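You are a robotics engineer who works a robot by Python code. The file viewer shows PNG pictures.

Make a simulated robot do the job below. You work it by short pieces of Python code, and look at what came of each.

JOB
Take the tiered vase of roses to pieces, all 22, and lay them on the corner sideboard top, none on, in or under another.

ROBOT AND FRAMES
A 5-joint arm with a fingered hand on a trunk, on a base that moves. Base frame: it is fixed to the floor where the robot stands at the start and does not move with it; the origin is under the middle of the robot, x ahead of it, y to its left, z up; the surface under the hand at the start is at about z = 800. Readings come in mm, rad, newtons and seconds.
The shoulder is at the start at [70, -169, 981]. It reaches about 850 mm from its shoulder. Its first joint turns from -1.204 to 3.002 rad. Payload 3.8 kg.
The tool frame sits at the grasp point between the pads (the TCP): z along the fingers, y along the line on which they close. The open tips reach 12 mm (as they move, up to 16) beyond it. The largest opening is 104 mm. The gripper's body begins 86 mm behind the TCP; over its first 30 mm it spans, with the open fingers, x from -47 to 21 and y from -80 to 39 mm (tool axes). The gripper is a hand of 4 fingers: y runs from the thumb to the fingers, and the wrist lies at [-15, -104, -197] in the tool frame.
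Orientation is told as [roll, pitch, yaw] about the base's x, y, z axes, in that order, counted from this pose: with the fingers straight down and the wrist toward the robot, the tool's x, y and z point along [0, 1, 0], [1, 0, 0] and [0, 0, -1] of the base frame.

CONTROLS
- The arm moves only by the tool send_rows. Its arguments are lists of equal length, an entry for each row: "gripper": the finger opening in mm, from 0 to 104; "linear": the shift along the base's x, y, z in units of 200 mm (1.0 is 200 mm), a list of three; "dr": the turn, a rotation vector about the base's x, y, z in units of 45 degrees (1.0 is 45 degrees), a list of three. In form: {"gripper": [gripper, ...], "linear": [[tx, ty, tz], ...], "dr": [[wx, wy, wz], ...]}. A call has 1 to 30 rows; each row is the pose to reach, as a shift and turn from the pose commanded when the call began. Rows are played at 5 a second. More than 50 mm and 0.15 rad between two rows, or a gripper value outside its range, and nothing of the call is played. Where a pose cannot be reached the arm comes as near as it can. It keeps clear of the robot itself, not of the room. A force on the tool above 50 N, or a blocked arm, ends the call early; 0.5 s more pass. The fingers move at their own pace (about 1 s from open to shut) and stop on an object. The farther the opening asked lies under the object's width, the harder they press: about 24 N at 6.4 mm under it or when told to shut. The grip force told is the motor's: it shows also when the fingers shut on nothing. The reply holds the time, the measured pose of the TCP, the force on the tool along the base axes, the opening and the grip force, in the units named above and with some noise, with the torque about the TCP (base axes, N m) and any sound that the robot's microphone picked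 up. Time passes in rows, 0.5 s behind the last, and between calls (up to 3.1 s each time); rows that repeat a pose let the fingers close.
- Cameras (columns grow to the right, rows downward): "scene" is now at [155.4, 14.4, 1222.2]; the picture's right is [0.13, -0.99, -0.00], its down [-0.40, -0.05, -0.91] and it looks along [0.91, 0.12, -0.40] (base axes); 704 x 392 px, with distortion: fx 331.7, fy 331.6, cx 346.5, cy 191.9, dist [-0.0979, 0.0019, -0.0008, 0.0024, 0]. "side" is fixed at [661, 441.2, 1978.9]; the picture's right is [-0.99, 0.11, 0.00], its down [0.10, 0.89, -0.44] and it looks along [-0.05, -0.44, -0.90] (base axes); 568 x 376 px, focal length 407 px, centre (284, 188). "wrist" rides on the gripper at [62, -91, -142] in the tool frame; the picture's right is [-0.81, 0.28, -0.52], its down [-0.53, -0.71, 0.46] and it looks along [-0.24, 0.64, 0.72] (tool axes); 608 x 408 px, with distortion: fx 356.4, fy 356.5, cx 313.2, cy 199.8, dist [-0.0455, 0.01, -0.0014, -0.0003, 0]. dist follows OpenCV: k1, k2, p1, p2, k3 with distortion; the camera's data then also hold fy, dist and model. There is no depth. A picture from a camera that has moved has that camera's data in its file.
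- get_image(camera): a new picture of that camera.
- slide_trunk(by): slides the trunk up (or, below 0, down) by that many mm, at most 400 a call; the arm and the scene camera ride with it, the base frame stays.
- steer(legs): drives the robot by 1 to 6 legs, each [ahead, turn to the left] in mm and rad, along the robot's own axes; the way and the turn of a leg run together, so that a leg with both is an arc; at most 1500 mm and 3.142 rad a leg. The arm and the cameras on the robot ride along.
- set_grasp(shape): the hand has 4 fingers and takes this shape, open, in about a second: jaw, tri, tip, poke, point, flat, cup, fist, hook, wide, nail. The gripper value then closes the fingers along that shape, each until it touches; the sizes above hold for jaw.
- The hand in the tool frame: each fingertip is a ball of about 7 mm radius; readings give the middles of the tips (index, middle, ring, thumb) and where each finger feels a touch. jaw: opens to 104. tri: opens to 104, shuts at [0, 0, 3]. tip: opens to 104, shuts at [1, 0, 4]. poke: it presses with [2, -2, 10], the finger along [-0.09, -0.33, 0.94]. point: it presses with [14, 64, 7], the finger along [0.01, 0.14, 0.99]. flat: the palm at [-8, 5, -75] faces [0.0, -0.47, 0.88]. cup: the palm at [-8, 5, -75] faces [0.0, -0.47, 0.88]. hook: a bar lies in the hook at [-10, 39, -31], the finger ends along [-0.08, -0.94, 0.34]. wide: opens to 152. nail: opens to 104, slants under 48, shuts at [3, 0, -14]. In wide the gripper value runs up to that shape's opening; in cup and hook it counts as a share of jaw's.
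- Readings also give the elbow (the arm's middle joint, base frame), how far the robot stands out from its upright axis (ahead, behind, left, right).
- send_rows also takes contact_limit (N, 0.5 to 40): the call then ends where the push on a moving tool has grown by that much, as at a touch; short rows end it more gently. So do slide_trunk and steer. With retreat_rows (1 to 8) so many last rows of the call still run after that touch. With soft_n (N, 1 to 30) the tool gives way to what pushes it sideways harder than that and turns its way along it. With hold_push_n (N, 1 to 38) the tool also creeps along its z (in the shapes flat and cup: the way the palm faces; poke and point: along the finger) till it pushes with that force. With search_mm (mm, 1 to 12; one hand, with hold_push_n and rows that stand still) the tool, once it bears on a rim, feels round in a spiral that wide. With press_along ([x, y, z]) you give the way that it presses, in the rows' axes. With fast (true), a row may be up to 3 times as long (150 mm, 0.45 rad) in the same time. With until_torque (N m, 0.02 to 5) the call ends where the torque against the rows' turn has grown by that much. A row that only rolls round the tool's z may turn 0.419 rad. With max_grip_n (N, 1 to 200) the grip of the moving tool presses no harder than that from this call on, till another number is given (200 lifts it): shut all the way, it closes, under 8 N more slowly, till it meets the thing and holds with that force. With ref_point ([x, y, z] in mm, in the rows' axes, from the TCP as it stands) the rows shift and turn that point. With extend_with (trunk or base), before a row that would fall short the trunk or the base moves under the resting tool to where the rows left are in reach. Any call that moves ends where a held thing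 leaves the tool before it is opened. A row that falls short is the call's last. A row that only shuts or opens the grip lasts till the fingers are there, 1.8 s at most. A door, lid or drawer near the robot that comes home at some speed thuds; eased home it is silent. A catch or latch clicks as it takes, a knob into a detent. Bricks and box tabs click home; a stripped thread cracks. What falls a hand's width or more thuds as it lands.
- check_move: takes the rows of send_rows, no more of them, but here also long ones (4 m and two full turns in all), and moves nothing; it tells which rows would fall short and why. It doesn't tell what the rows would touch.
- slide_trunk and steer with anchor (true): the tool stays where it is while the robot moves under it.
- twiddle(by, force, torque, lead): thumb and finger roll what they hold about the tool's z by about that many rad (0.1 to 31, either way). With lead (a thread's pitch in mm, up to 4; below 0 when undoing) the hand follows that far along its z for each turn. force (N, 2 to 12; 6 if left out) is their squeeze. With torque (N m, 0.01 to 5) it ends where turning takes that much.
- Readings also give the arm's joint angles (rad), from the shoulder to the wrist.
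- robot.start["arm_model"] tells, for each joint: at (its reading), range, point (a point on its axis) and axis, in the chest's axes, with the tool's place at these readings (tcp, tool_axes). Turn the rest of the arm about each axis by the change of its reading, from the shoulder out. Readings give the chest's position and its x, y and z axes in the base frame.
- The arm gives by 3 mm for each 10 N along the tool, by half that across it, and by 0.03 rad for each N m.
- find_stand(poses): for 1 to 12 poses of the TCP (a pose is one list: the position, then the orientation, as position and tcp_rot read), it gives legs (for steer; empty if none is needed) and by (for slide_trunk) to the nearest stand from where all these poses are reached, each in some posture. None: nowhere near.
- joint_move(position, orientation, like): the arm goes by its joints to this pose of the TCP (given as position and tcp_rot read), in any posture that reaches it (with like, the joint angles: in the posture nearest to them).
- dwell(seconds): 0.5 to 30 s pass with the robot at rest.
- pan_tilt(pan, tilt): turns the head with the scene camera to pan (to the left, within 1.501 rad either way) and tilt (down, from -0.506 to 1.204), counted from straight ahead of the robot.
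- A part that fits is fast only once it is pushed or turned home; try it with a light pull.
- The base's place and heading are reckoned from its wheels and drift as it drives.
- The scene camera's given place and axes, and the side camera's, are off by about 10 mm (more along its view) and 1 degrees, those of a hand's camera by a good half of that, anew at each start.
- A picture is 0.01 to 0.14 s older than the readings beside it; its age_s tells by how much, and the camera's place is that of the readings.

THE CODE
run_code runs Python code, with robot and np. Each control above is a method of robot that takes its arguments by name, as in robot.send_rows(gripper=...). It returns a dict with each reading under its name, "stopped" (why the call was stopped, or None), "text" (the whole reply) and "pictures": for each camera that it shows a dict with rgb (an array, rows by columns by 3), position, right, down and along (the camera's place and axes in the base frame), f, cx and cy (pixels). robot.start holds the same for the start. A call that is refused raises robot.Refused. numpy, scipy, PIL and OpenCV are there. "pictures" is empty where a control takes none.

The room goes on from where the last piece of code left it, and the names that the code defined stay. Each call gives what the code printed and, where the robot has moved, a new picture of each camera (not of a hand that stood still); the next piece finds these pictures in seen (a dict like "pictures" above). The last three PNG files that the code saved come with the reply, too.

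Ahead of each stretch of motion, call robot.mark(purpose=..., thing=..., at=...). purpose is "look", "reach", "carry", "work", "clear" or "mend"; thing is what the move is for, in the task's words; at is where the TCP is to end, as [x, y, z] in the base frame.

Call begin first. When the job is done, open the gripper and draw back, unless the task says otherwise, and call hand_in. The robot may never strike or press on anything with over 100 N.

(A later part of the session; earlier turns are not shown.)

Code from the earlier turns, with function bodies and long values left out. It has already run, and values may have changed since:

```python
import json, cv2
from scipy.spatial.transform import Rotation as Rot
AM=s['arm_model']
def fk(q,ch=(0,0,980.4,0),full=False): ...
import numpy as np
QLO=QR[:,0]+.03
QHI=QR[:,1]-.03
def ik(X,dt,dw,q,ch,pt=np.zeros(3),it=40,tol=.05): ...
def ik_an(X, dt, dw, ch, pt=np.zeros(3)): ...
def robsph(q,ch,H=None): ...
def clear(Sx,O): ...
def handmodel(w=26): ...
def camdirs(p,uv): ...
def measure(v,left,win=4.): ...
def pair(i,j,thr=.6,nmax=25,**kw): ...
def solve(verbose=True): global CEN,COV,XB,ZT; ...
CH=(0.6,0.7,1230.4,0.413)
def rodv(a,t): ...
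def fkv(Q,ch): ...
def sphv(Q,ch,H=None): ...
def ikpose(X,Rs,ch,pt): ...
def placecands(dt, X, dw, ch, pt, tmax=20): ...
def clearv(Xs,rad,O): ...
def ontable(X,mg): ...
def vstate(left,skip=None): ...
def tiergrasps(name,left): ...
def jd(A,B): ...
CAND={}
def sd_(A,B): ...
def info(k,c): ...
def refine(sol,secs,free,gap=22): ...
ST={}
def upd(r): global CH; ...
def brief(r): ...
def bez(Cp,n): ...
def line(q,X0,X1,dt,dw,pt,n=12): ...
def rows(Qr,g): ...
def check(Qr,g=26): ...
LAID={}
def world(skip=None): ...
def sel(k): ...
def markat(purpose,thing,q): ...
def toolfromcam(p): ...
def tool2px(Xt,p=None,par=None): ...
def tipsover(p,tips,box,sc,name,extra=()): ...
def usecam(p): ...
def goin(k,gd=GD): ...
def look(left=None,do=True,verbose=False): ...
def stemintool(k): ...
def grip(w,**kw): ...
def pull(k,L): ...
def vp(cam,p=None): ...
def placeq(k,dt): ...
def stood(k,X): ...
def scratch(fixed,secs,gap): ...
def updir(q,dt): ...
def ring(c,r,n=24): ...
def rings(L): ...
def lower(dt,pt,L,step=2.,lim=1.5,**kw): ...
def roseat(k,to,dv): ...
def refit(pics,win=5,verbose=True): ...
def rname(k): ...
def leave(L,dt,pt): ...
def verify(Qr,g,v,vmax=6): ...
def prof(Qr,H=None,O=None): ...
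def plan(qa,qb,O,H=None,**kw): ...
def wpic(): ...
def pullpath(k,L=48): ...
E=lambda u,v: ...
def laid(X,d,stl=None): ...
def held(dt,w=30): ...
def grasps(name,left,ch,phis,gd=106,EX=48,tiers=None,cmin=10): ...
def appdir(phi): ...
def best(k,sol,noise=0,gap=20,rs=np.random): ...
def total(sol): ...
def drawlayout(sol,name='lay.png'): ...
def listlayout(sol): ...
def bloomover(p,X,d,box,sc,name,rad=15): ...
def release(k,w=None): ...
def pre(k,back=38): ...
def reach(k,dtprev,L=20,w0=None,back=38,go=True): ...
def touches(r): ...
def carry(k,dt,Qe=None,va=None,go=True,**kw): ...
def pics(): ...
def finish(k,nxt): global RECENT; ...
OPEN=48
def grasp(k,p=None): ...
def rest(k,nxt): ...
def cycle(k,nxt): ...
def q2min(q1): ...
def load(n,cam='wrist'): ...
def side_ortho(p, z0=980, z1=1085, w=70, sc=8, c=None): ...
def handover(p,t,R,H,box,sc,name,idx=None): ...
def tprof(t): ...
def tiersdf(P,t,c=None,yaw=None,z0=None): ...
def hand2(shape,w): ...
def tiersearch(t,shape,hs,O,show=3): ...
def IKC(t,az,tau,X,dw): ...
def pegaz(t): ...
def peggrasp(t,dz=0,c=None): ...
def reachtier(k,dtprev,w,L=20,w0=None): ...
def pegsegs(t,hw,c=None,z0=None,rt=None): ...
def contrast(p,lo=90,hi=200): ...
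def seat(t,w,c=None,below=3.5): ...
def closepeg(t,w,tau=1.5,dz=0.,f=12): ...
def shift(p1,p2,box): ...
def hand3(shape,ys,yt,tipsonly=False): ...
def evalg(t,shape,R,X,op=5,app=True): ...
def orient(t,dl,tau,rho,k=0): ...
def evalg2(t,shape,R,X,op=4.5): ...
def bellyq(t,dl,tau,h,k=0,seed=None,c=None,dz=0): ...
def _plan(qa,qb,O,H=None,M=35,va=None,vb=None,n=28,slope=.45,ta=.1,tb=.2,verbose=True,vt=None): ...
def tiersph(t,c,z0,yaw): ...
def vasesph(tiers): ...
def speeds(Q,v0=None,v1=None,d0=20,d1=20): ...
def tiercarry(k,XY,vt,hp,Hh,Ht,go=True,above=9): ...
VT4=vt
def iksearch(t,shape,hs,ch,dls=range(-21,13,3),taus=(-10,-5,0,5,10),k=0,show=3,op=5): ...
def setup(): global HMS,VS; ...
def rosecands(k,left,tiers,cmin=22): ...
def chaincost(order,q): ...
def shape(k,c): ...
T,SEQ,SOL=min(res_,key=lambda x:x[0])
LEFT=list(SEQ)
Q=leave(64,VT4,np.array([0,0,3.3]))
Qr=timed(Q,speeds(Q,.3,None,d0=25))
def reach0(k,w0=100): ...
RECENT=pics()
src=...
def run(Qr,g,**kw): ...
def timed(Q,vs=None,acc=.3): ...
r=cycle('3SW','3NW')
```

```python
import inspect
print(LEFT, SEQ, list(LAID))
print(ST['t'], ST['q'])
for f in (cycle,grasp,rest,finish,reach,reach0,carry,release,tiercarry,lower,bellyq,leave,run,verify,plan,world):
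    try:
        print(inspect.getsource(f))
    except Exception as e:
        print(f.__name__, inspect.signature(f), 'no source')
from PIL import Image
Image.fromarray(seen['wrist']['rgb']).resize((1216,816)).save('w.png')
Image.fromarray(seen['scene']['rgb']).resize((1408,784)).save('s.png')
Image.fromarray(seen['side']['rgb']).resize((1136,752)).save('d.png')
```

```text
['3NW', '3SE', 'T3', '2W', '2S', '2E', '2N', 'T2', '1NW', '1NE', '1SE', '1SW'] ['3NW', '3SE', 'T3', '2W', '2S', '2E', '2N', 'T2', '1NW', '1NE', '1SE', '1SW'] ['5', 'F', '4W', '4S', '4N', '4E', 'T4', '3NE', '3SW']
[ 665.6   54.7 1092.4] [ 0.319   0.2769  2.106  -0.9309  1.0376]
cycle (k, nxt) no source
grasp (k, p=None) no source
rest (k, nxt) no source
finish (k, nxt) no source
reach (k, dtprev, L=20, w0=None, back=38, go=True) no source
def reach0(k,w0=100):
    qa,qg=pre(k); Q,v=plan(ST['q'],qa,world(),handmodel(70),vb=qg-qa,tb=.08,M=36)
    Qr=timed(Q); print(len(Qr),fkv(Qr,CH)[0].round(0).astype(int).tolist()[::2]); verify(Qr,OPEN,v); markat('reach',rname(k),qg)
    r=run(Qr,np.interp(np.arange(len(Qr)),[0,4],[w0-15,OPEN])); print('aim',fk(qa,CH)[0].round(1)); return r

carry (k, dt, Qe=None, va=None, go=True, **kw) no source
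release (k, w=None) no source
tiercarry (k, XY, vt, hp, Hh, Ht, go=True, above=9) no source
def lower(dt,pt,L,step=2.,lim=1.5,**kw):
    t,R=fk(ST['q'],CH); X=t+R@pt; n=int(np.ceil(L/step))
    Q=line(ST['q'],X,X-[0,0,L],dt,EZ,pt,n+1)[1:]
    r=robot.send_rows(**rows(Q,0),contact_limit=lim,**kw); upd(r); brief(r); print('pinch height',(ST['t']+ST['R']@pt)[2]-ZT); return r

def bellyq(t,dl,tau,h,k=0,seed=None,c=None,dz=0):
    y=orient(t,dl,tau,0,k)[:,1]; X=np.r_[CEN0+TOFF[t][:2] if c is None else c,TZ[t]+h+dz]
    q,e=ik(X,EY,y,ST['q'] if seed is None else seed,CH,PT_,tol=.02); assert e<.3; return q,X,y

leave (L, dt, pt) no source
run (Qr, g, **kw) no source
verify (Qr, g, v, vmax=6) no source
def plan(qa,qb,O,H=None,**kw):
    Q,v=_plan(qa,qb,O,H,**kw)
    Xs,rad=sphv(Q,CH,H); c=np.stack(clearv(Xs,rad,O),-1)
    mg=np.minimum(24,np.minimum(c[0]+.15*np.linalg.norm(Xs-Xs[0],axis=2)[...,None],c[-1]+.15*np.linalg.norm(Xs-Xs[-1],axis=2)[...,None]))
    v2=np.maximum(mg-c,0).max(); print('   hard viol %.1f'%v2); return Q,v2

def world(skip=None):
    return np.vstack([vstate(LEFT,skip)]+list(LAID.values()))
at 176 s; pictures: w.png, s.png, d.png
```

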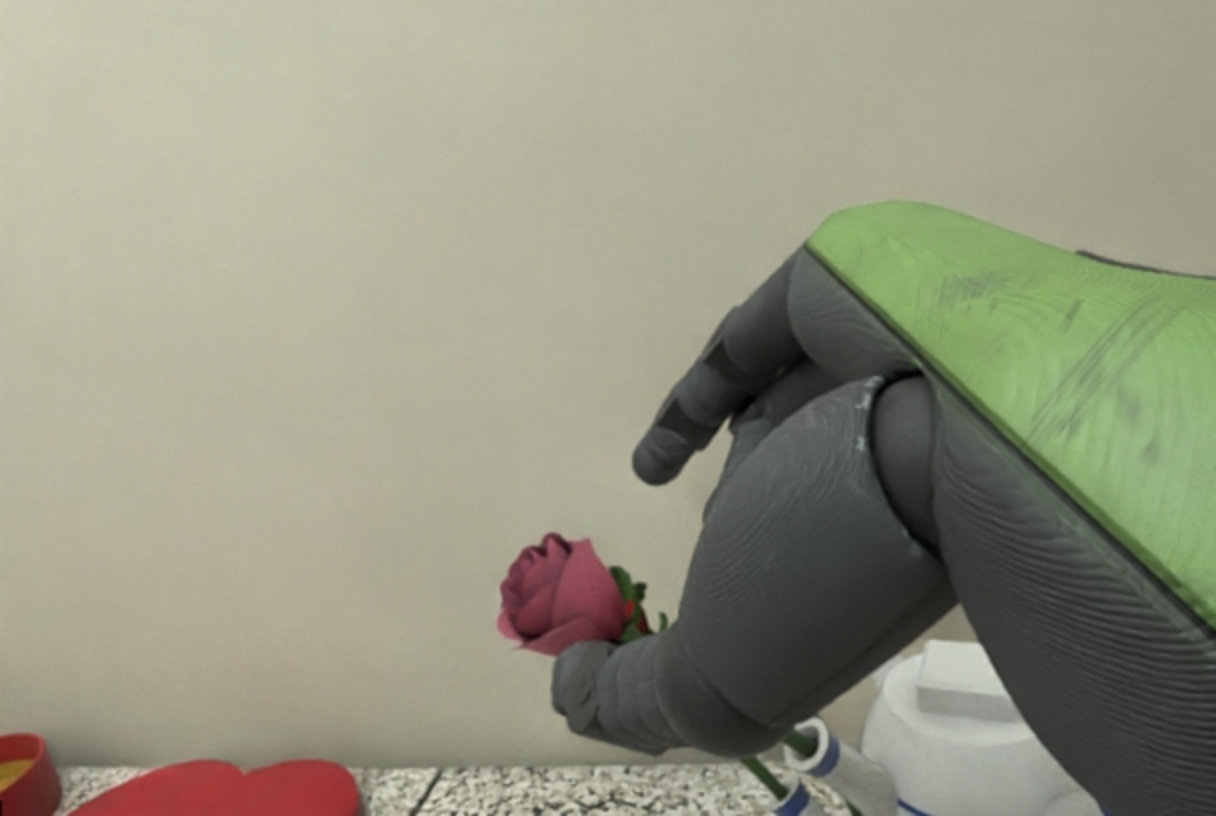

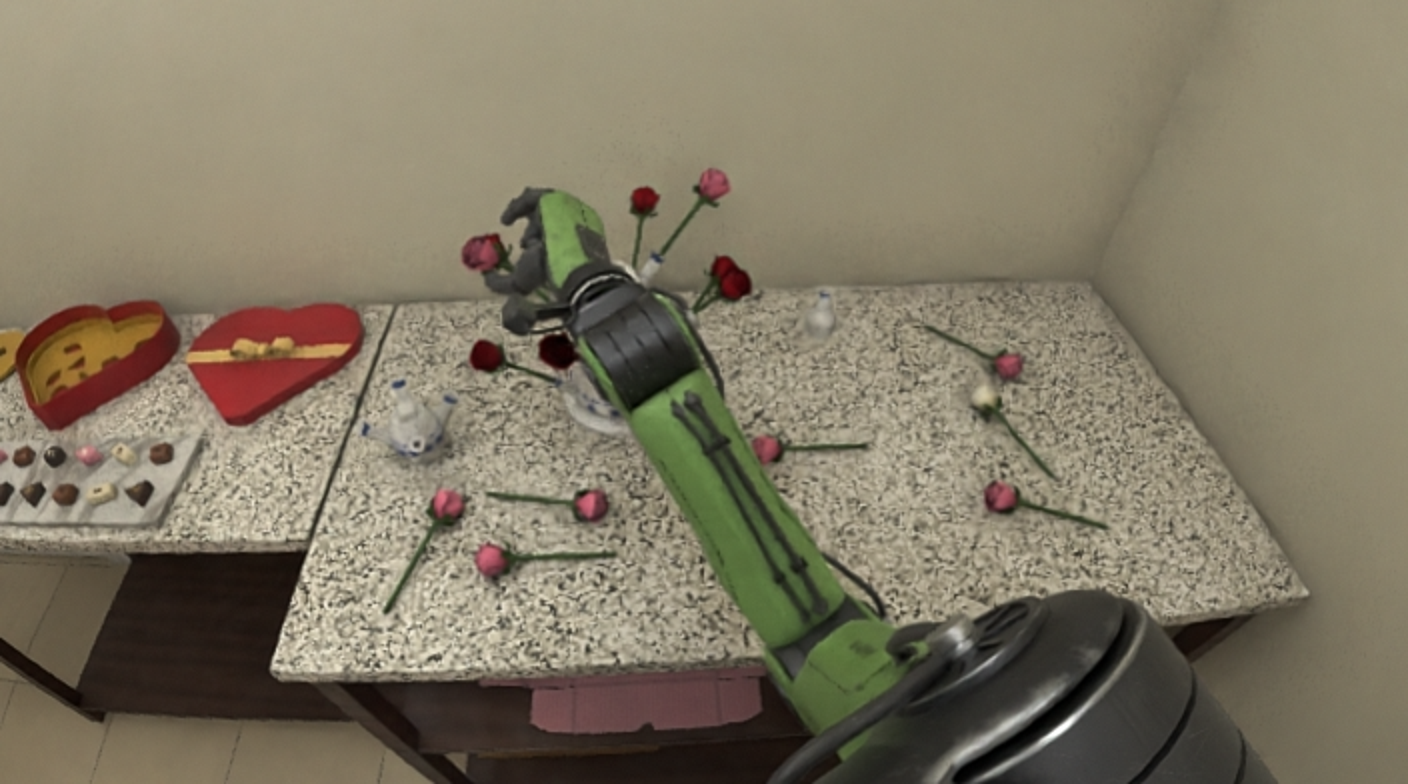

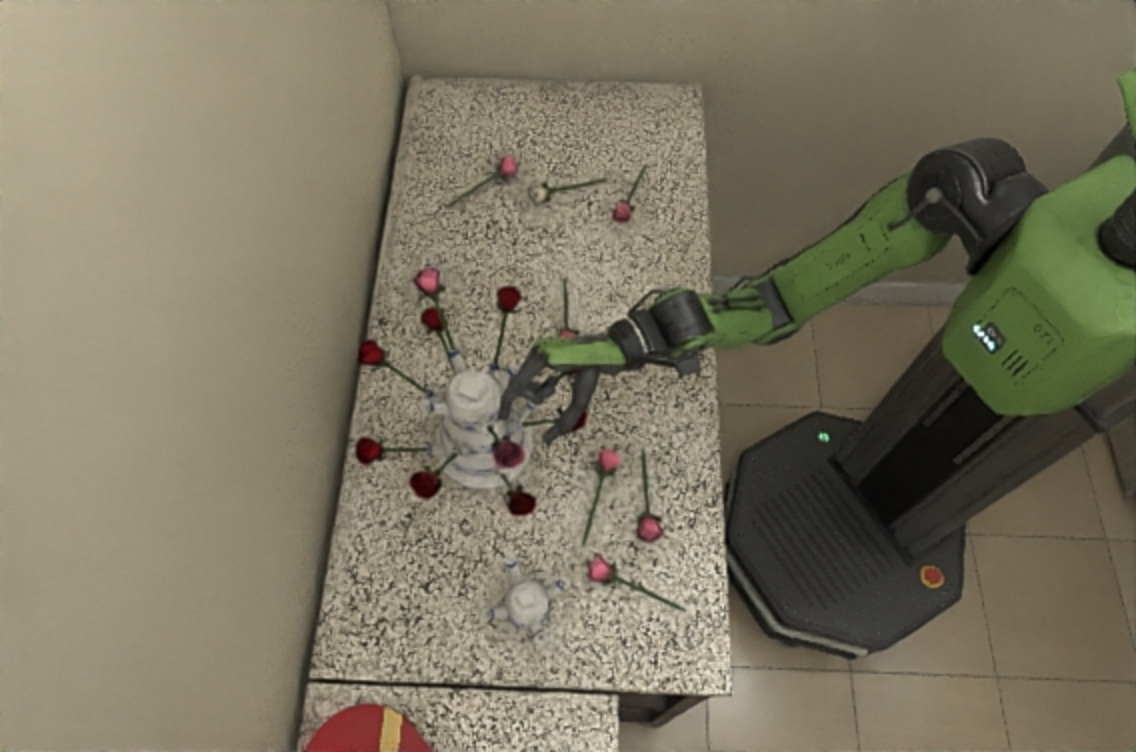

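```python
r=cycle('3NW','3SE')
```

```text
tiers {1: [-0.2, 0.4, -0.2], 2: [-0.5, -0.6, 0.4], 3: [-1.9, -0.8, 0.5], 4: [-2.0, -0.7, 2.4]} dev [0.1 0.  0.2 0.2]
t 179.4 pos [689.3, 77.5, 1072.3] F [0.9, -1.9, 0.0] w 32.2 gf 4.5 stop None chest [  -0.3      0.3   1231.7      0.413] fit [-0.   0.  -0.  -0.  -0.  -0.1]
   > mean force: [0.29, -0.33, -0.03]
   > touch: [[1.0, 18.5, 4.6], -, -, [1.5, -18.3, 2.9]]
   > joints allow a turn about the tool's z of: [0.0, 0.0]
bloom in tool [0.4 0.1 3.4] tips [0.0, 22.7, 4.2] [0.3, -23.3, 3.7]
plan: viol 2.6 min clear [  4.   3. 243.] len 1.80/1.02
   hard viol 0.0
18 [[688, 81, 1079], [683, 95, 1096], [675, 93, 1118], [644, 35, 1120], [590, -15, 1071], [542, -45, 1002], [505, -70, 925], [498, -101, 852], [517, -120, 827]] lean -11.0
t 183.0 pos [522.8, -55.4, 963.6] F [-0.1, -0.5, -0.5] w 29.8 gf 3.9 stop None chest [  -0.5      0.5   1231.7      0.413] fit [ 0. -0.  0.  0.  0.  0.]
   > touch: [[1.4, 17.7, 5.9], -, -, [2.0, -19.2, 4.0]]
   > out of reach, approached as far as the arm can: row 13 (row 13: the arm can't take that pose from this posture; short by 45.0 mm and 0.14 rad)
   > joints allow a turn about the tool's z of: [0.0, 0.0]
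pinch height 160.4 tips [0.0, 22.7, 4.2] [0.1, -24.6, 3.9]
t 184.4 pos [522.8, -55.6, 963.5] F [-0.1, 0.0, -0.5] w 45.5 gf 0.1 stop None chest [  -0.5      0.5   1231.7      0.413] fit [ 0.  -0.1  0.   0.1  0.   0.1]
   > mean force: [-0.03, -0.18, 0.1]
   > joints allow a turn about the tool's z of: [0.0, 0.0]
   > heard: thud, thud
   tips [-0.3, 30.4, 3.7] [0.3, -31.6, 3.7]
Traceback (most recent call last):
  File "code106", line 1, in <module>
    r=cycle('3NW','3SE')
AssertionError: 2.158278078881991
at 185 s; pictures: scene, wrist, side
```

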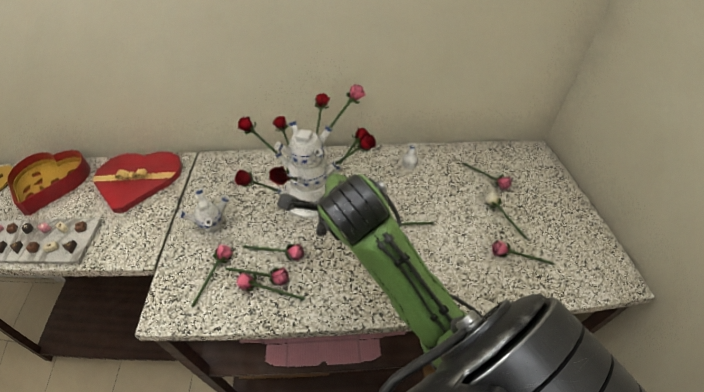

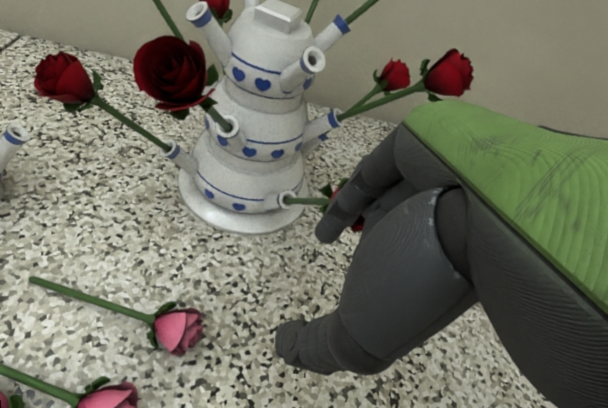

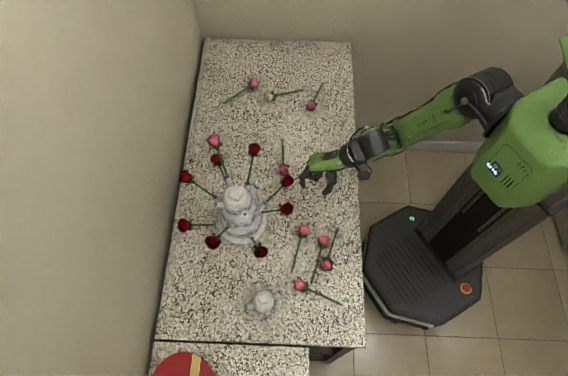

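```python
def crop(rgb,box,sc,name):
    Image.fromarray(rgb).crop(box).resize(((box[2]-box[0])*sc,(box[3]-box[1])*sc),Image.BICUBIC).save(name)
S_={k:v for k,v in seen.items()}
crop(seen['scene']['rgb'],(170,220,340,330),7,'s.png')
crop(seen['side']['rgb'],(270,200,370,320),8,'d.png')
Image.fromarray(seen['wrist']['rgb']).resize((1216,816)).save('w.png')
print(ST['q'],ST['t'])
import dis
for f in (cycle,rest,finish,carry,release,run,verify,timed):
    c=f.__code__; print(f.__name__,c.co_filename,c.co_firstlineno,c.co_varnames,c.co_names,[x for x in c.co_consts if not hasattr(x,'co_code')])
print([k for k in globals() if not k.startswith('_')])
```

```text
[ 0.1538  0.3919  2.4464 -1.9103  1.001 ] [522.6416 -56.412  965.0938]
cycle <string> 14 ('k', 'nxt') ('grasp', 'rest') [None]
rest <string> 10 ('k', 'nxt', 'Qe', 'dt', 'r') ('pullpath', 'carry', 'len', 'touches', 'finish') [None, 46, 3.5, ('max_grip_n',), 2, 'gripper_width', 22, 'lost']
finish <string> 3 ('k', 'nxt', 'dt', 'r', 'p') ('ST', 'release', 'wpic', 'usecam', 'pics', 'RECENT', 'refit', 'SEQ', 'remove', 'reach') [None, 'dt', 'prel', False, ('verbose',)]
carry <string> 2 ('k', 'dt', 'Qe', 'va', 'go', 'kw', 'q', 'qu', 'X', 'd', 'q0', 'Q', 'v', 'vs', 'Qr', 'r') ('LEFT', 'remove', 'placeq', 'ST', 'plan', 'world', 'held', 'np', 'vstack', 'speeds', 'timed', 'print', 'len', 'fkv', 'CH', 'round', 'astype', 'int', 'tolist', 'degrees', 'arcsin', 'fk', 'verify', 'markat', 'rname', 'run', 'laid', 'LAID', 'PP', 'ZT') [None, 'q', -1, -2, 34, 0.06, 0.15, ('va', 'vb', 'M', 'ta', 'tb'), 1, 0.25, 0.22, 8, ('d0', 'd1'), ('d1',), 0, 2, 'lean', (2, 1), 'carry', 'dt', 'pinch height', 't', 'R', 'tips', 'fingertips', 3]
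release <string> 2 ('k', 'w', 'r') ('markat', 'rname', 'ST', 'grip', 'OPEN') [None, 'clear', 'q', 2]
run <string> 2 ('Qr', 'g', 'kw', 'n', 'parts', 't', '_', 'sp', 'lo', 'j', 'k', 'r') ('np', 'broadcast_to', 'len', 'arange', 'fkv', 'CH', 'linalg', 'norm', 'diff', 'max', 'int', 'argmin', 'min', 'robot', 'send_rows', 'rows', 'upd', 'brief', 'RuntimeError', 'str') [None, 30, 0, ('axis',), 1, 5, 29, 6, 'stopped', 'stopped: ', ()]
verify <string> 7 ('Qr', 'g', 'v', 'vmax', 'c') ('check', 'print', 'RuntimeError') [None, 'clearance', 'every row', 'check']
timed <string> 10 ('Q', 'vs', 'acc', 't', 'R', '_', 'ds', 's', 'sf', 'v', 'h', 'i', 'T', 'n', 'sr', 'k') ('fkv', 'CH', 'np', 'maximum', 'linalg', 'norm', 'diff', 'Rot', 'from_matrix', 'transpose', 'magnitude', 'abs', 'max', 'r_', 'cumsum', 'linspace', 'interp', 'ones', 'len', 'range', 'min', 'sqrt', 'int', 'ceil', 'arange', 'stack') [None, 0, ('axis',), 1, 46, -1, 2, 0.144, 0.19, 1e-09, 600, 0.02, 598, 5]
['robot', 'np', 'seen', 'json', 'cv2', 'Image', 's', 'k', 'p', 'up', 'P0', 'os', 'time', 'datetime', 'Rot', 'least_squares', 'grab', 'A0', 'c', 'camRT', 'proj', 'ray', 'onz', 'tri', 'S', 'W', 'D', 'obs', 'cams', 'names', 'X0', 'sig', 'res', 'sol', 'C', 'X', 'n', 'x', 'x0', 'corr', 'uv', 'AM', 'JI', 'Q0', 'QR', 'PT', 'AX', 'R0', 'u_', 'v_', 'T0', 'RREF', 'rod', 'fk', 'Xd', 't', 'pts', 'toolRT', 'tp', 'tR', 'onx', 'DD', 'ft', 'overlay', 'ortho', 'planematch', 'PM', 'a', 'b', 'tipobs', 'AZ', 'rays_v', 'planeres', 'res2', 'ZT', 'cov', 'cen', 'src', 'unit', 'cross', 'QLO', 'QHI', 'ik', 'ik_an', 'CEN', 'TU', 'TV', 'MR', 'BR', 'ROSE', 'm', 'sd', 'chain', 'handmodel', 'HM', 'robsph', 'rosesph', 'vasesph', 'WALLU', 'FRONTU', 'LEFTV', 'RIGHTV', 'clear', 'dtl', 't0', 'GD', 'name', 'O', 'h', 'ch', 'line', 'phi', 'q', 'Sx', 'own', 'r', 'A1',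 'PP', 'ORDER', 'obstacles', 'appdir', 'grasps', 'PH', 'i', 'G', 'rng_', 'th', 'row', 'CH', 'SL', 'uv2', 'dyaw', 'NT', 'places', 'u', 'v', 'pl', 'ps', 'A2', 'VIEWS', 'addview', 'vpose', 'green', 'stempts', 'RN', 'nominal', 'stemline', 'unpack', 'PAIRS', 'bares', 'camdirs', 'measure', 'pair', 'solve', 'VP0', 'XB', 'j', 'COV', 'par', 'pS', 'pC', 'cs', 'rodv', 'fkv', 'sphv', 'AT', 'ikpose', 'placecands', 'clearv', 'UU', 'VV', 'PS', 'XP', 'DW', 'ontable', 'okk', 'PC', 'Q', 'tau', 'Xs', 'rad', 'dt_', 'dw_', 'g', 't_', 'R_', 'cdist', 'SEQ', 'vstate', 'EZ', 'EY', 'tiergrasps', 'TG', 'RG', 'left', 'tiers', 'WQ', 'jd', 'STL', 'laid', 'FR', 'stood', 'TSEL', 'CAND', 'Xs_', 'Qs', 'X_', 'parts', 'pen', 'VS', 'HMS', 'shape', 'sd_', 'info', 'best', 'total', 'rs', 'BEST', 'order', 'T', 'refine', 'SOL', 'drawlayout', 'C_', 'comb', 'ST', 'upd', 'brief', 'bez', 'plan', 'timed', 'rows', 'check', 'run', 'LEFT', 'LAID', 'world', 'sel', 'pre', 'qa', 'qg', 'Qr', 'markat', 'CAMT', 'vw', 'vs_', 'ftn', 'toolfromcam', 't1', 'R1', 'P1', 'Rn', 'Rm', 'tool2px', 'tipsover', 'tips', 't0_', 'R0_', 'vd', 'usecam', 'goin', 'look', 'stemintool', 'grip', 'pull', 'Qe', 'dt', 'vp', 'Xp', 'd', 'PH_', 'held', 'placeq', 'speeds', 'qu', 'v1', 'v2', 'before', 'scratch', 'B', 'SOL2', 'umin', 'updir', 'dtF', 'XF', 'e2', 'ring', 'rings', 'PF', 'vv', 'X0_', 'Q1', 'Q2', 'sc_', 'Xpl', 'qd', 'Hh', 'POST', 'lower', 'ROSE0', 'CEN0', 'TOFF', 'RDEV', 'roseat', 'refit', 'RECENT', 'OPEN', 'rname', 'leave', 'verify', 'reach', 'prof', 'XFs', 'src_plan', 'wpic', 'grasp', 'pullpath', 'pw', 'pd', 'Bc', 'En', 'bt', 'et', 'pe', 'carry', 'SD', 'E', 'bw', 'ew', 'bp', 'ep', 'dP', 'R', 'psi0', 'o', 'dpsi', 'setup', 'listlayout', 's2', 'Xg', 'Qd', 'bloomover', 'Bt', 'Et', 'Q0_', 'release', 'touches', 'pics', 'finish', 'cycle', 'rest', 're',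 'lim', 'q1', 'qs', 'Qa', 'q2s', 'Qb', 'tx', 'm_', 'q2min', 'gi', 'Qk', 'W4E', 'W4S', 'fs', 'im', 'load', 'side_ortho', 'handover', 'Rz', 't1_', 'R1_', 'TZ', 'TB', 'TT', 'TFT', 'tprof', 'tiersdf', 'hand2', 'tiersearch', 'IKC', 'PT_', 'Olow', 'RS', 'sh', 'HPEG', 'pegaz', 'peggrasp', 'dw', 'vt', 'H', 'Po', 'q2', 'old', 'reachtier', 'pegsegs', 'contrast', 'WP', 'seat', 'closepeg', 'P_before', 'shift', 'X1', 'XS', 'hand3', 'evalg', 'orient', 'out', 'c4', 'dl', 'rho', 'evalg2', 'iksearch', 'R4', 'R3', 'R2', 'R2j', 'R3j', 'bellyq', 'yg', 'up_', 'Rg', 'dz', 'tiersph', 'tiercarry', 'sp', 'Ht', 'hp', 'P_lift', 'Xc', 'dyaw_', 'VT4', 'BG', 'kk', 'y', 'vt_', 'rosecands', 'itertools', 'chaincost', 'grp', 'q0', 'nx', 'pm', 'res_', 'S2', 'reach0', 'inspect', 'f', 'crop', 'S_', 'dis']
at 185 s; pictures: s.png, d.png, w.png
```

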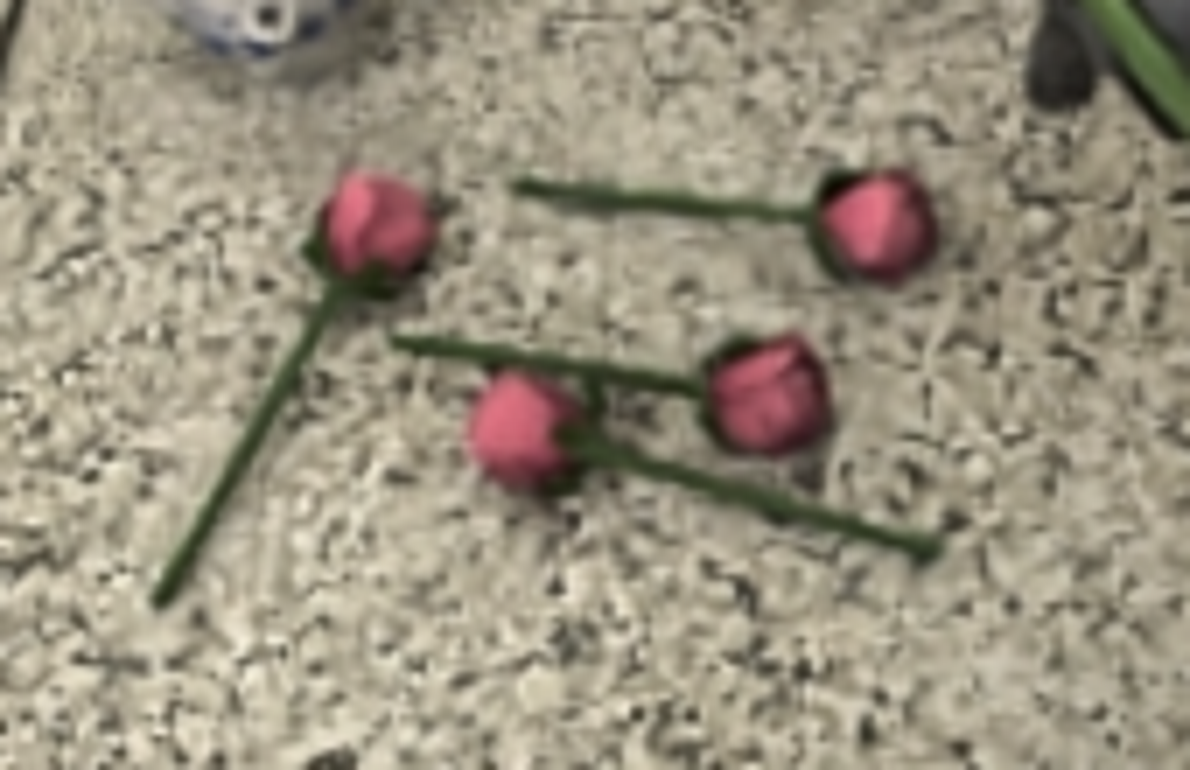

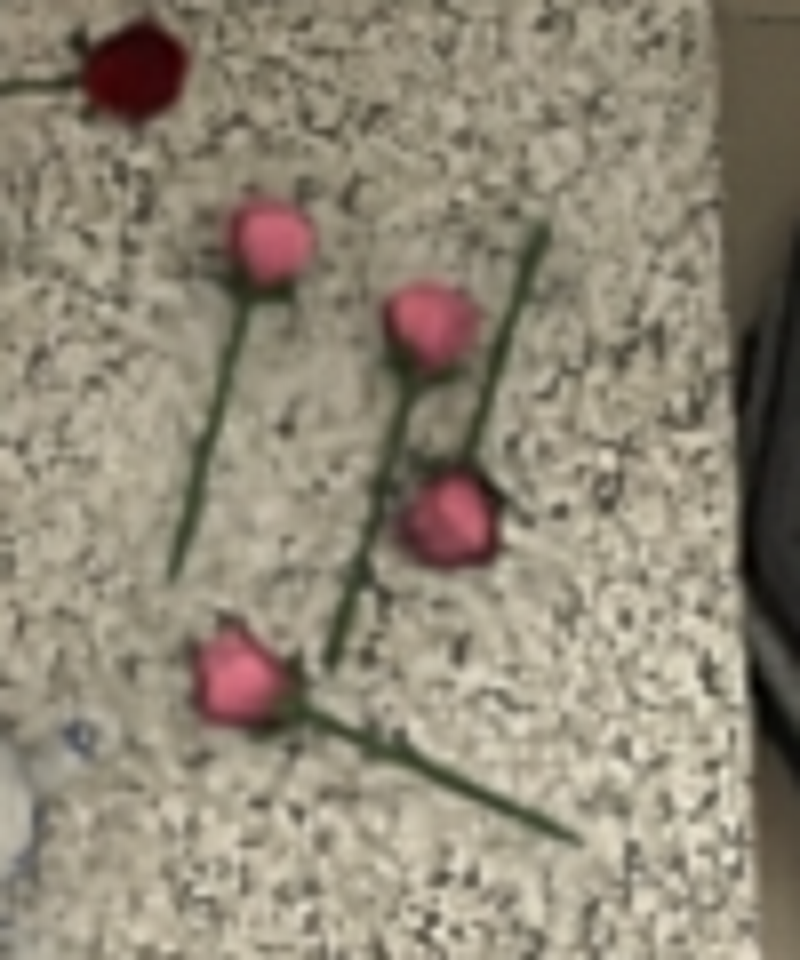

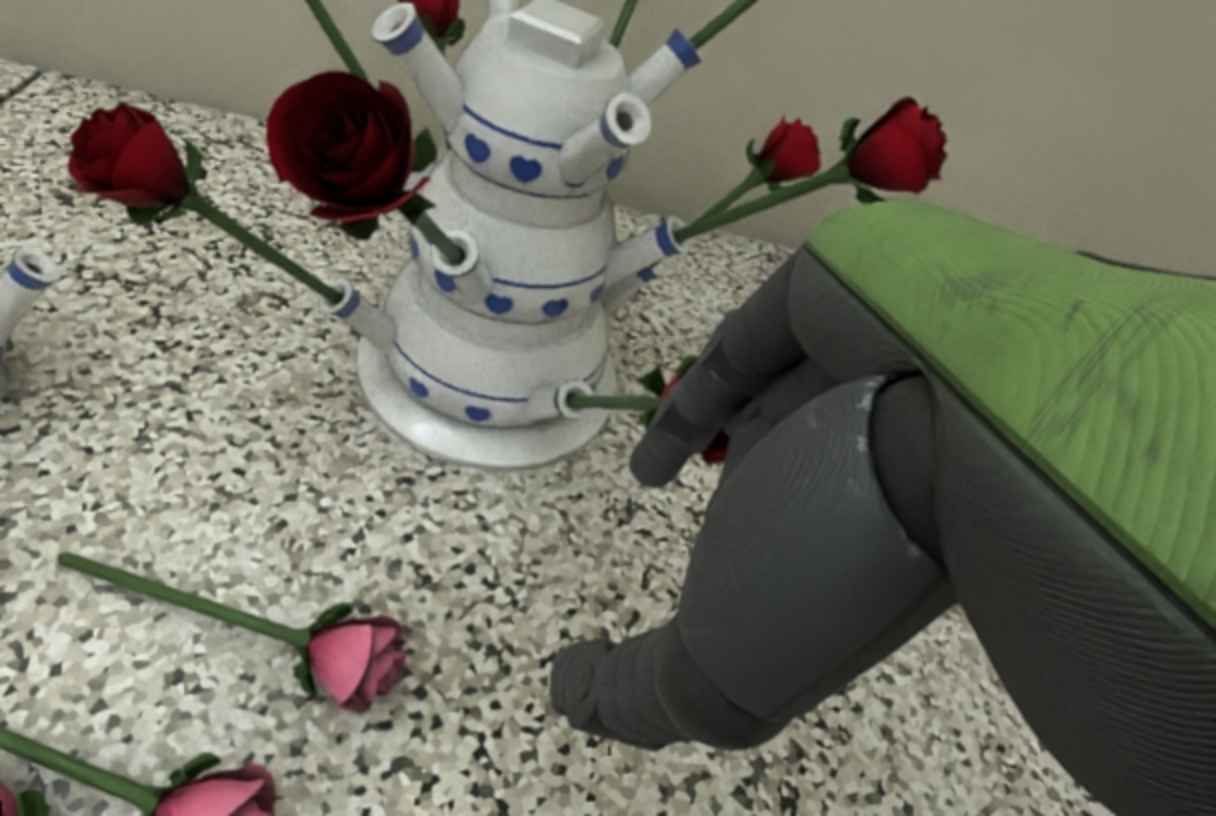

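```python
print(QLO,QHI)
print([ (j['range']) for j in (AM['joints'] if isinstance(AM,dict) and 'joints' in AM else [])])
print([(round(a,2),round(float(q2min(a)),3)) for a in np.arange(-.6,1.3,.1)])
c=CAND['3NW']; print(c.keys()); 
print(SOL['3NW'])
try:
    print(placeq('3NW'))
except Exception as e: print(e)
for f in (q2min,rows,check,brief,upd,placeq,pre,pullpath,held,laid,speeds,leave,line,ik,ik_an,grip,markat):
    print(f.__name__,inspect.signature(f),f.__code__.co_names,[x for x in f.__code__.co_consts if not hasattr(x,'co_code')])
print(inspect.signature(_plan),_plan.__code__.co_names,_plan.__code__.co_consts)
```

```text
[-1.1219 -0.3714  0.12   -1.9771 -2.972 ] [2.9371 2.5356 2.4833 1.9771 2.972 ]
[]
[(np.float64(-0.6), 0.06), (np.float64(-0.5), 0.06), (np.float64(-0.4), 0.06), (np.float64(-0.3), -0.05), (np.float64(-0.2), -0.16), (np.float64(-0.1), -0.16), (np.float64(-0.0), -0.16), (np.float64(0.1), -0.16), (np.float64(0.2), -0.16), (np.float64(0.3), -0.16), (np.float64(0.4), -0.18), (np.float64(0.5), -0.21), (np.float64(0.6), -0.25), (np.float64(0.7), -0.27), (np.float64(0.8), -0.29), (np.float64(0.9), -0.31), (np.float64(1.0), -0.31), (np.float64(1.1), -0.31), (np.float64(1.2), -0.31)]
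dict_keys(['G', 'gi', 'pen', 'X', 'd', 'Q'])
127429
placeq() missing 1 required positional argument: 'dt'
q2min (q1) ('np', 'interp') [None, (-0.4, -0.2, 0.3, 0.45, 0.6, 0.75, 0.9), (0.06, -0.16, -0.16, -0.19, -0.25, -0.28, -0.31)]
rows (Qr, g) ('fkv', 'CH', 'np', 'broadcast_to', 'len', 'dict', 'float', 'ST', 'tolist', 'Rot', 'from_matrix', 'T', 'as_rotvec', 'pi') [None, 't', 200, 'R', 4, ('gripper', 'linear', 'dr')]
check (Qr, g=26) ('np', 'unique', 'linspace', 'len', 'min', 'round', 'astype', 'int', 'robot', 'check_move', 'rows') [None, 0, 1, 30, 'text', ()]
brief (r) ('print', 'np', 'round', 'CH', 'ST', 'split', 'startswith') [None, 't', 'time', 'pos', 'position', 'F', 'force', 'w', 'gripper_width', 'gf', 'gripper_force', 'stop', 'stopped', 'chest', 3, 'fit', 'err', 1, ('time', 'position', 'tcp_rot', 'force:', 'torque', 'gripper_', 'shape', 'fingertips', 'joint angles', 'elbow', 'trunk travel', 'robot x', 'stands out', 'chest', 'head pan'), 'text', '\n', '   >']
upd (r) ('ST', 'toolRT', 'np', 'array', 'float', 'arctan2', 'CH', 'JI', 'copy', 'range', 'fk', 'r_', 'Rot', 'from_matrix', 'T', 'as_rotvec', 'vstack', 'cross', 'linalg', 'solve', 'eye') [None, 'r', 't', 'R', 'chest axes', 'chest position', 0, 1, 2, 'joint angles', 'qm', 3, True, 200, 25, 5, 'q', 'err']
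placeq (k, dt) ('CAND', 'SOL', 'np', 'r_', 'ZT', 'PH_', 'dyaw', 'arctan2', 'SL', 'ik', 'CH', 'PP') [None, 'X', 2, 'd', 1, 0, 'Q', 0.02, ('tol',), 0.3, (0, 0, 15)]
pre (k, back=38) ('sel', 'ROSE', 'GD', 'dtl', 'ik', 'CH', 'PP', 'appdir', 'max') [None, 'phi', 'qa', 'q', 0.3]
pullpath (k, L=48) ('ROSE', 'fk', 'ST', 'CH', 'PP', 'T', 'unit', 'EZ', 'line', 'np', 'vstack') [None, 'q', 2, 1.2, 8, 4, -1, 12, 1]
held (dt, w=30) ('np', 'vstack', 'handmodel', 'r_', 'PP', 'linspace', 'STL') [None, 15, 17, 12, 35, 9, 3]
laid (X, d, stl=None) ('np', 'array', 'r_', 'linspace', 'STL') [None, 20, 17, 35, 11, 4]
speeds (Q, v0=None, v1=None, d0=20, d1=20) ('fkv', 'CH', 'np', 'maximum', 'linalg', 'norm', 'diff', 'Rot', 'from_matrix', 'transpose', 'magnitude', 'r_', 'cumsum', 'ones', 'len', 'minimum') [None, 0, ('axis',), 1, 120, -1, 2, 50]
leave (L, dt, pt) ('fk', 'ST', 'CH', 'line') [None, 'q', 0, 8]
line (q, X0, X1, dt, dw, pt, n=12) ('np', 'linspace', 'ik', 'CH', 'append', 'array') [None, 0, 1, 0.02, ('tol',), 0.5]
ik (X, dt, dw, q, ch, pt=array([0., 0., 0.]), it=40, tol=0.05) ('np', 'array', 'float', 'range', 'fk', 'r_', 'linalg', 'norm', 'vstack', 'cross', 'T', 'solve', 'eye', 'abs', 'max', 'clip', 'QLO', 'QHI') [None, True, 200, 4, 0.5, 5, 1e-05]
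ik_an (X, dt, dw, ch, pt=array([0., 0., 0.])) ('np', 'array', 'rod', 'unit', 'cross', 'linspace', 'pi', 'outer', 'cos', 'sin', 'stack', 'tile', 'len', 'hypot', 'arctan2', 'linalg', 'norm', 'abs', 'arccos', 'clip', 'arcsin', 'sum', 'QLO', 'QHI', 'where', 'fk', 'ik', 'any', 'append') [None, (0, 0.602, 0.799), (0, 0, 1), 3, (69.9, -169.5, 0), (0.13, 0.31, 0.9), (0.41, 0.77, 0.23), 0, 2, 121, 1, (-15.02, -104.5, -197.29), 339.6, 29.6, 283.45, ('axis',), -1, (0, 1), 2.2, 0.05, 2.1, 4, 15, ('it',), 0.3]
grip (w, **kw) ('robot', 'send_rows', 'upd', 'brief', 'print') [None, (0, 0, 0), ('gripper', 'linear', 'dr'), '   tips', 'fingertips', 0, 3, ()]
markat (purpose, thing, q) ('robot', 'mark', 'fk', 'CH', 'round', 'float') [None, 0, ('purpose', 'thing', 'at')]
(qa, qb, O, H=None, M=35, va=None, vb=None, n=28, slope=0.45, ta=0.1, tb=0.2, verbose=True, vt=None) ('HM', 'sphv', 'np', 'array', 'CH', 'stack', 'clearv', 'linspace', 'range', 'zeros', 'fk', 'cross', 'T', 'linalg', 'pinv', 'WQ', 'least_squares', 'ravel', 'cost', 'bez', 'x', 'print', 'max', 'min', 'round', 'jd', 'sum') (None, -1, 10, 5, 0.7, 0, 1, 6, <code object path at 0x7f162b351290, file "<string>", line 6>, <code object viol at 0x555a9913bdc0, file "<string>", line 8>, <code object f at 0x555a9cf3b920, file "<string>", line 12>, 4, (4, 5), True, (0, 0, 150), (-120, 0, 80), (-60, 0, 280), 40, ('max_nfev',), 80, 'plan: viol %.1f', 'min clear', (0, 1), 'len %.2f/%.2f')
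at 185 s; pictures: none, as the robot has not moved
```

```python
am=robot.start['arm_model']
print(json.dumps(am)[:1200])
print(ST['r']['text'])
q=ST['q'].copy()
for d3,d4 in [(0,0),(.02,0),(.035,0),(.05,0),(.08,0),(0,-.04),(0,-.06),(0,-.09),(.035,-.06),(.035,-.03)]:
    qq=q+[0,0,d3,d4,0]
    print(d3,d4,robot.check_move(**rows(qq[None],48))['text'][:230].replace('\n',' | '))
c=CAND['3NW']; print(c['Q'][SOL['3NW']],c['X'][SOL['3NW']],c['d'][SOL['3NW']])
```

```text
{"at": [2.24135, -0.01676, 0.0, 0.41434, 0.0, -2.0101, 0.01676], "range": [[-1.15192, 2.96706], [-0.40143, 2.56563], [0.0, 0.0], [0.03491, 2.51327], [0.0, 0.0], [-2.00713, 2.00713], [-3.00197, 3.00197]], "point": [[69.9, -100.3, 0.1], [69.9, -169.5, 0.1], [149.7, -167.7, 63.4], [317.5, -163.7, 234.3], [386.0, -162.1, 300.6], [476.0, -159.1, 471.1], [509.1, -159.1, 427.2]], "axis": [[0.0, -1.0, 0.0001], [0.6215, -0.0001, -0.7834], [0.0, 0.0, 0.0], [0.0132, -0.9999, 0.0106], [0.0, 0.0, 0.0], [0.0132, -0.9999, 0.0106], [0.6018, -0.0005, -0.7986]], "slides": [false, false, false, false, false, false, false], "tcp": [580.5, -144.2, 273.8], "tool_axes": [[0.0002, 1.0, -0.0005], [1.0, -0.0002, 0.0], [0.0, -0.0005, -1.0]]}
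time: 184.4
position: [522.8, -55.6, 963.5]
tcp_rot: [0.307, -0.083, -0.416]
force: [-0.1, 0.0, -0.5]
mean force: [-0.03, -0.18, 0.1]
torque: [0.05, 0.0, -0.02]
gripper_width: 45.5
gripper_force: 0.1
shape: tip
fingertips: [[-0.3, 30.4, 3.7], [-8.7, -3.9, -48.4], [-24.6, -6.6, -56.5], [0.3, -31.6, 3.7]]
joint angles: [0.154, 0.389, 0.0, 2.45, 0.0, -1.913, 1.0]
elbow: [251.2, -216.1, 924.3]
joints allow a turn about the tool's z of: [0.0, 0.0]
trunk travel left (down, up): [-683.0, 257.0]
robot x, y, heading: [-0.6, 0.1, 0.415]
stands out: [491.0, 272.0, 309.0, 365.0]
chest position: [-0.5, 0.5, 1231.7]
chest axes: [[0.9159, 0.4013, 0.0], [-0.4013, 0.9159, 0.0002], [0.0001, -0.0002, 1.0]]
head pan, tilt: [-0.621, 0.799]
heard: thud, thud
0 0 every row is in reach | fingertips at the last pose, as now bent (base frame): [[549.0, -70.0, 963.0], [505.0, -76.0, 1007.0], [495.0, -91.0, 1010.0], [493.0, -45.0, 959.0]]
0.02 0 every row is in reach | fingertips at the last pose, as now bent (base frame): [[547.0, -68.0, 969.0], [502.0, -75.0, 1012.0], [492.0, -90.0, 1015.0], [491.0, -43.0, 964.0]]
0.035 0 every row is in reach | fingertips at the last pose, as now bent (base frame): [[546.0, -66.0, 974.0], [501.0, -74.0, 1016.0], [491.0, -89.0, 1019.0], [489.0, -42.0, 968.0]]
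0.05 0 every row is in reach | fingertips at the last pose, as now bent (base frame): [[545.0, -65.0, 978.0], [498.0, -73.0, 1020.0], [489.0, -88.0, 1022.0], [488.0, -41.0, 972.0]]
0.08 0 would fall short: row 1 (row 1: joint 3 at its end (1 is at the shoulder); short by 7.0 mm and 0.017 rad; no clear posture reaches the last pose from here; with extend_with the robot looks for a place from which the rows are in re
0 -0.04 every row is in reach | fingertips at the last pose, as now bent (base frame): [[543.0, -74.0, 957.0], [500.0, -80.0, 1003.0], [490.0, -95.0, 1006.0], [487.0, -49.0, 955.0]]
0 -0.06 every row is in reach | fingertips at the last pose, as now bent (base frame): [[540.0, -77.0, 955.0], [498.0, -82.0, 1001.0], [488.0, -96.0, 1004.0], [484.0, -51.0, 953.0]]
0 -0.09 every row is in reach | fingertips at the last pose, as now bent (base frame): [[535.0, -80.0, 951.0], [494.0, -84.0, 998.0], [484.0, -99.0, 1002.0], [479.0, -54.0, 950.0]]
0.035 -0.06 every row is in reach | fingertips at the last pose, as now bent (base frame): [[537.0, -73.0, 965.0], [494.0, -79.0, 1010.0], [484.0, -94.0, 1013.0], [481.0, -48.0, 962.0]]
0.035 -0.03 every row is in reach | fingertips at the last pose, as now bent (base frame): [[542.0, -70.0, 969.0], [497.0, -77.0, 1013.0], [487.0, -92.0, 1016.0], [485.0, -45.0, 965.0]]
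[ 0.0856  0.4099  2.0158 -1.8992  1.1371] [ 520.7913 -119.6219  817.7064] [0.6663 0.74   0.0924]
at 185 s; pictures: scene, wrist, side
```

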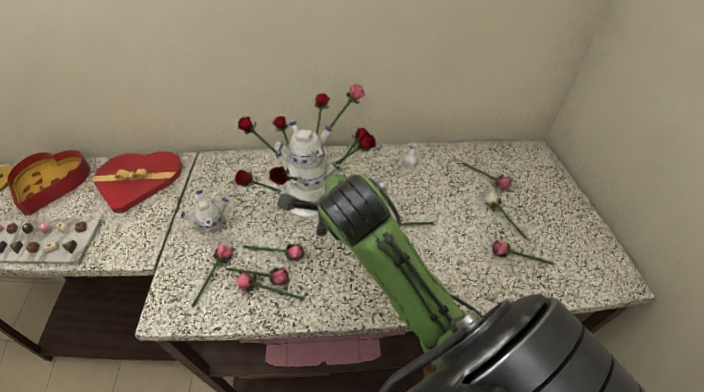

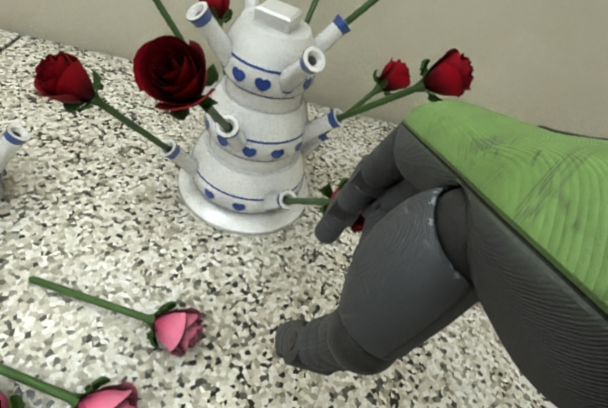

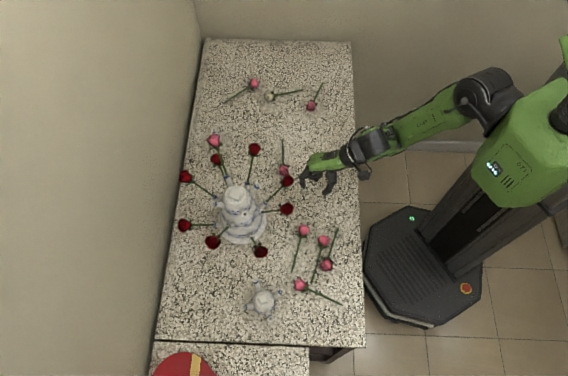

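```python
import copy
keep=copy.deepcopy({k:v for k,v in ST.items() if k!='r'}); keepL=list(LEFT); keepLA=dict(LAID)
print(LEFT,SEQ,list(LAID)); print(ST.keys())
try:
    qa,qg=pre('3NW'); ST['q']=qg; ST['t'],ST['R']=fk(qg,CH); LAID.pop('3NW',None); LEFT.insert(0,'3NW')
    Qe,dt=pullpath('3NW',46)
    _v=verify; verify=lambda *a,**k:None
    out_=carry('3NW',dt,Qe,go=False)
    print(type(out_)); 
    QQ=out_ if isinstance(out_,np.ndarray) else out_[0]
    print(np.c_[QQ.round(3),fkv(QQ,CH)[0].round(0)])
finally:
    verify=_v; ST.update(keep); LEFT[:]=keepL; LAID.clear(); LAID.update(keepLA)
```

```text
['3SE', 'T3', '2W', '2S', '2E', '2N', 'T2', '1NW', '1NE', '1SE', '1SW'] ['3SE', 'T3', '2W', '2S', '2E', '2N', 'T2', '1NW', '1NE', '1SE', '1SW'] ['5', 'F', '4W', '4S', '4N', '4E', 'T4', '3NE', '3SW', '3NW']
dict_keys(['r', 't', 'R', 'qm', 'q', 'err', 'p2', 'pg', 'dt', 'prel'])
plan: viol 2.6 min clear [  5.   3. 242.] len 1.82/1.03
   hard viol 0.0
18 [[688, 82, 1079], [683, 96, 1096], [675, 96, 1117], [642, 39, 1117], [589, -14, 1070], [541, -47, 1002], [504, -72, 925], [497, -102, 852], [517, -120, 827]] lean -11.0
<class 'numpy.ndarray'>
[[   0.378    0.194    1.976   -0.869    0.959  688.      82.    1079.   ]
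 [   0.4      0.172    1.988   -0.906    0.937  686.      89.    1088.   ]
 [   0.422    0.149    1.998   -0.943    0.915  683.      96.    1096.   ]
 [   0.45     0.122    2.008   -0.989    0.889  680.     104.    1106.   ]
 [   0.477    0.138    2.054   -1.091    0.86   675.      96.    1117.   ]
 [   0.491    0.191    2.135   -1.249    0.831  663.      70.    1123.   ]
 [   0.482    0.254    2.234   -1.434    0.81   642.      39.    1117.   ]
 [   0.445    0.31     2.328   -1.605    0.808  616.       9.    1098.   ]
 [   0.387    0.35     2.398   -1.734    0.825  589.     -14.    1070.   ]
 [   0.316    0.376    2.442   -1.827    0.856  564.     -32.    1038.   ]
 [   0.237    0.39     2.46    -1.891    0.9    541.     -47.    1002.   ]
 [   0.159    0.395    2.448   -1.928    0.953  520.     -59.     965.   ]
 [   0.09     0.394    2.403   -1.946    1.012  504.     -72.     925.   ]
 [   0.043    0.393    2.316   -1.949    1.071  495.     -86.     885.   ]
 [   0.04     0.398    2.201   -1.946    1.113  497.    -102.     852.   ]
 [   0.066    0.408    2.097   -1.94     1.132  508.    -114.     834.   ]
 [   0.086    0.413    2.04    -1.925    1.135  517.    -120.     827.   ]
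 [   0.089    0.411    2.016   -1.902    1.136  521.    -120.     822.   ]]
at 185 s; pictures: none, as the robot has not moved
```

```python
def cm(Qx,g=48): return robot.check_move(**rows(np.atleast_2d(Qx),g))['text'].split('\n')[0][:330]
print(cm(QQ[12:]))
print(cm(QQ[12:],0))
for i in range(12,18): print(i,cm(QQ[i]))
rs_=np.random.default_rng(0); bad=0
for i in range(150):
    qq=QQ[12]+rs_.normal(0,[.03,.03,.03,.02,.06]); qq=np.clip(qq,QLO-.02,QHI+.02)
    rw=rows(qq[None],30); rw['linear']=(np.array(rw['linear'])+rs_.normal(0,.5/200,3)).tolist(); rw['dr']=(np.array(rw['dr'])+rs_.normal(0,.003/.785,3)).tolist()
    tx_=robot.check_move(**rw)['text'].split('\n')[0]
    if 'every row' not in tx_: bad+=1; print(qq.round(3),tx_[:200])
print(bad)
```

```text
every row is in reach
every row is in reach
12 every row is in reach
13 every row is in reach
14 every row is in reach
15 every row is in reach
16 every row is in reach
17 every row is in reach
0
at 185 s; pictures: scene, wrist, side
```

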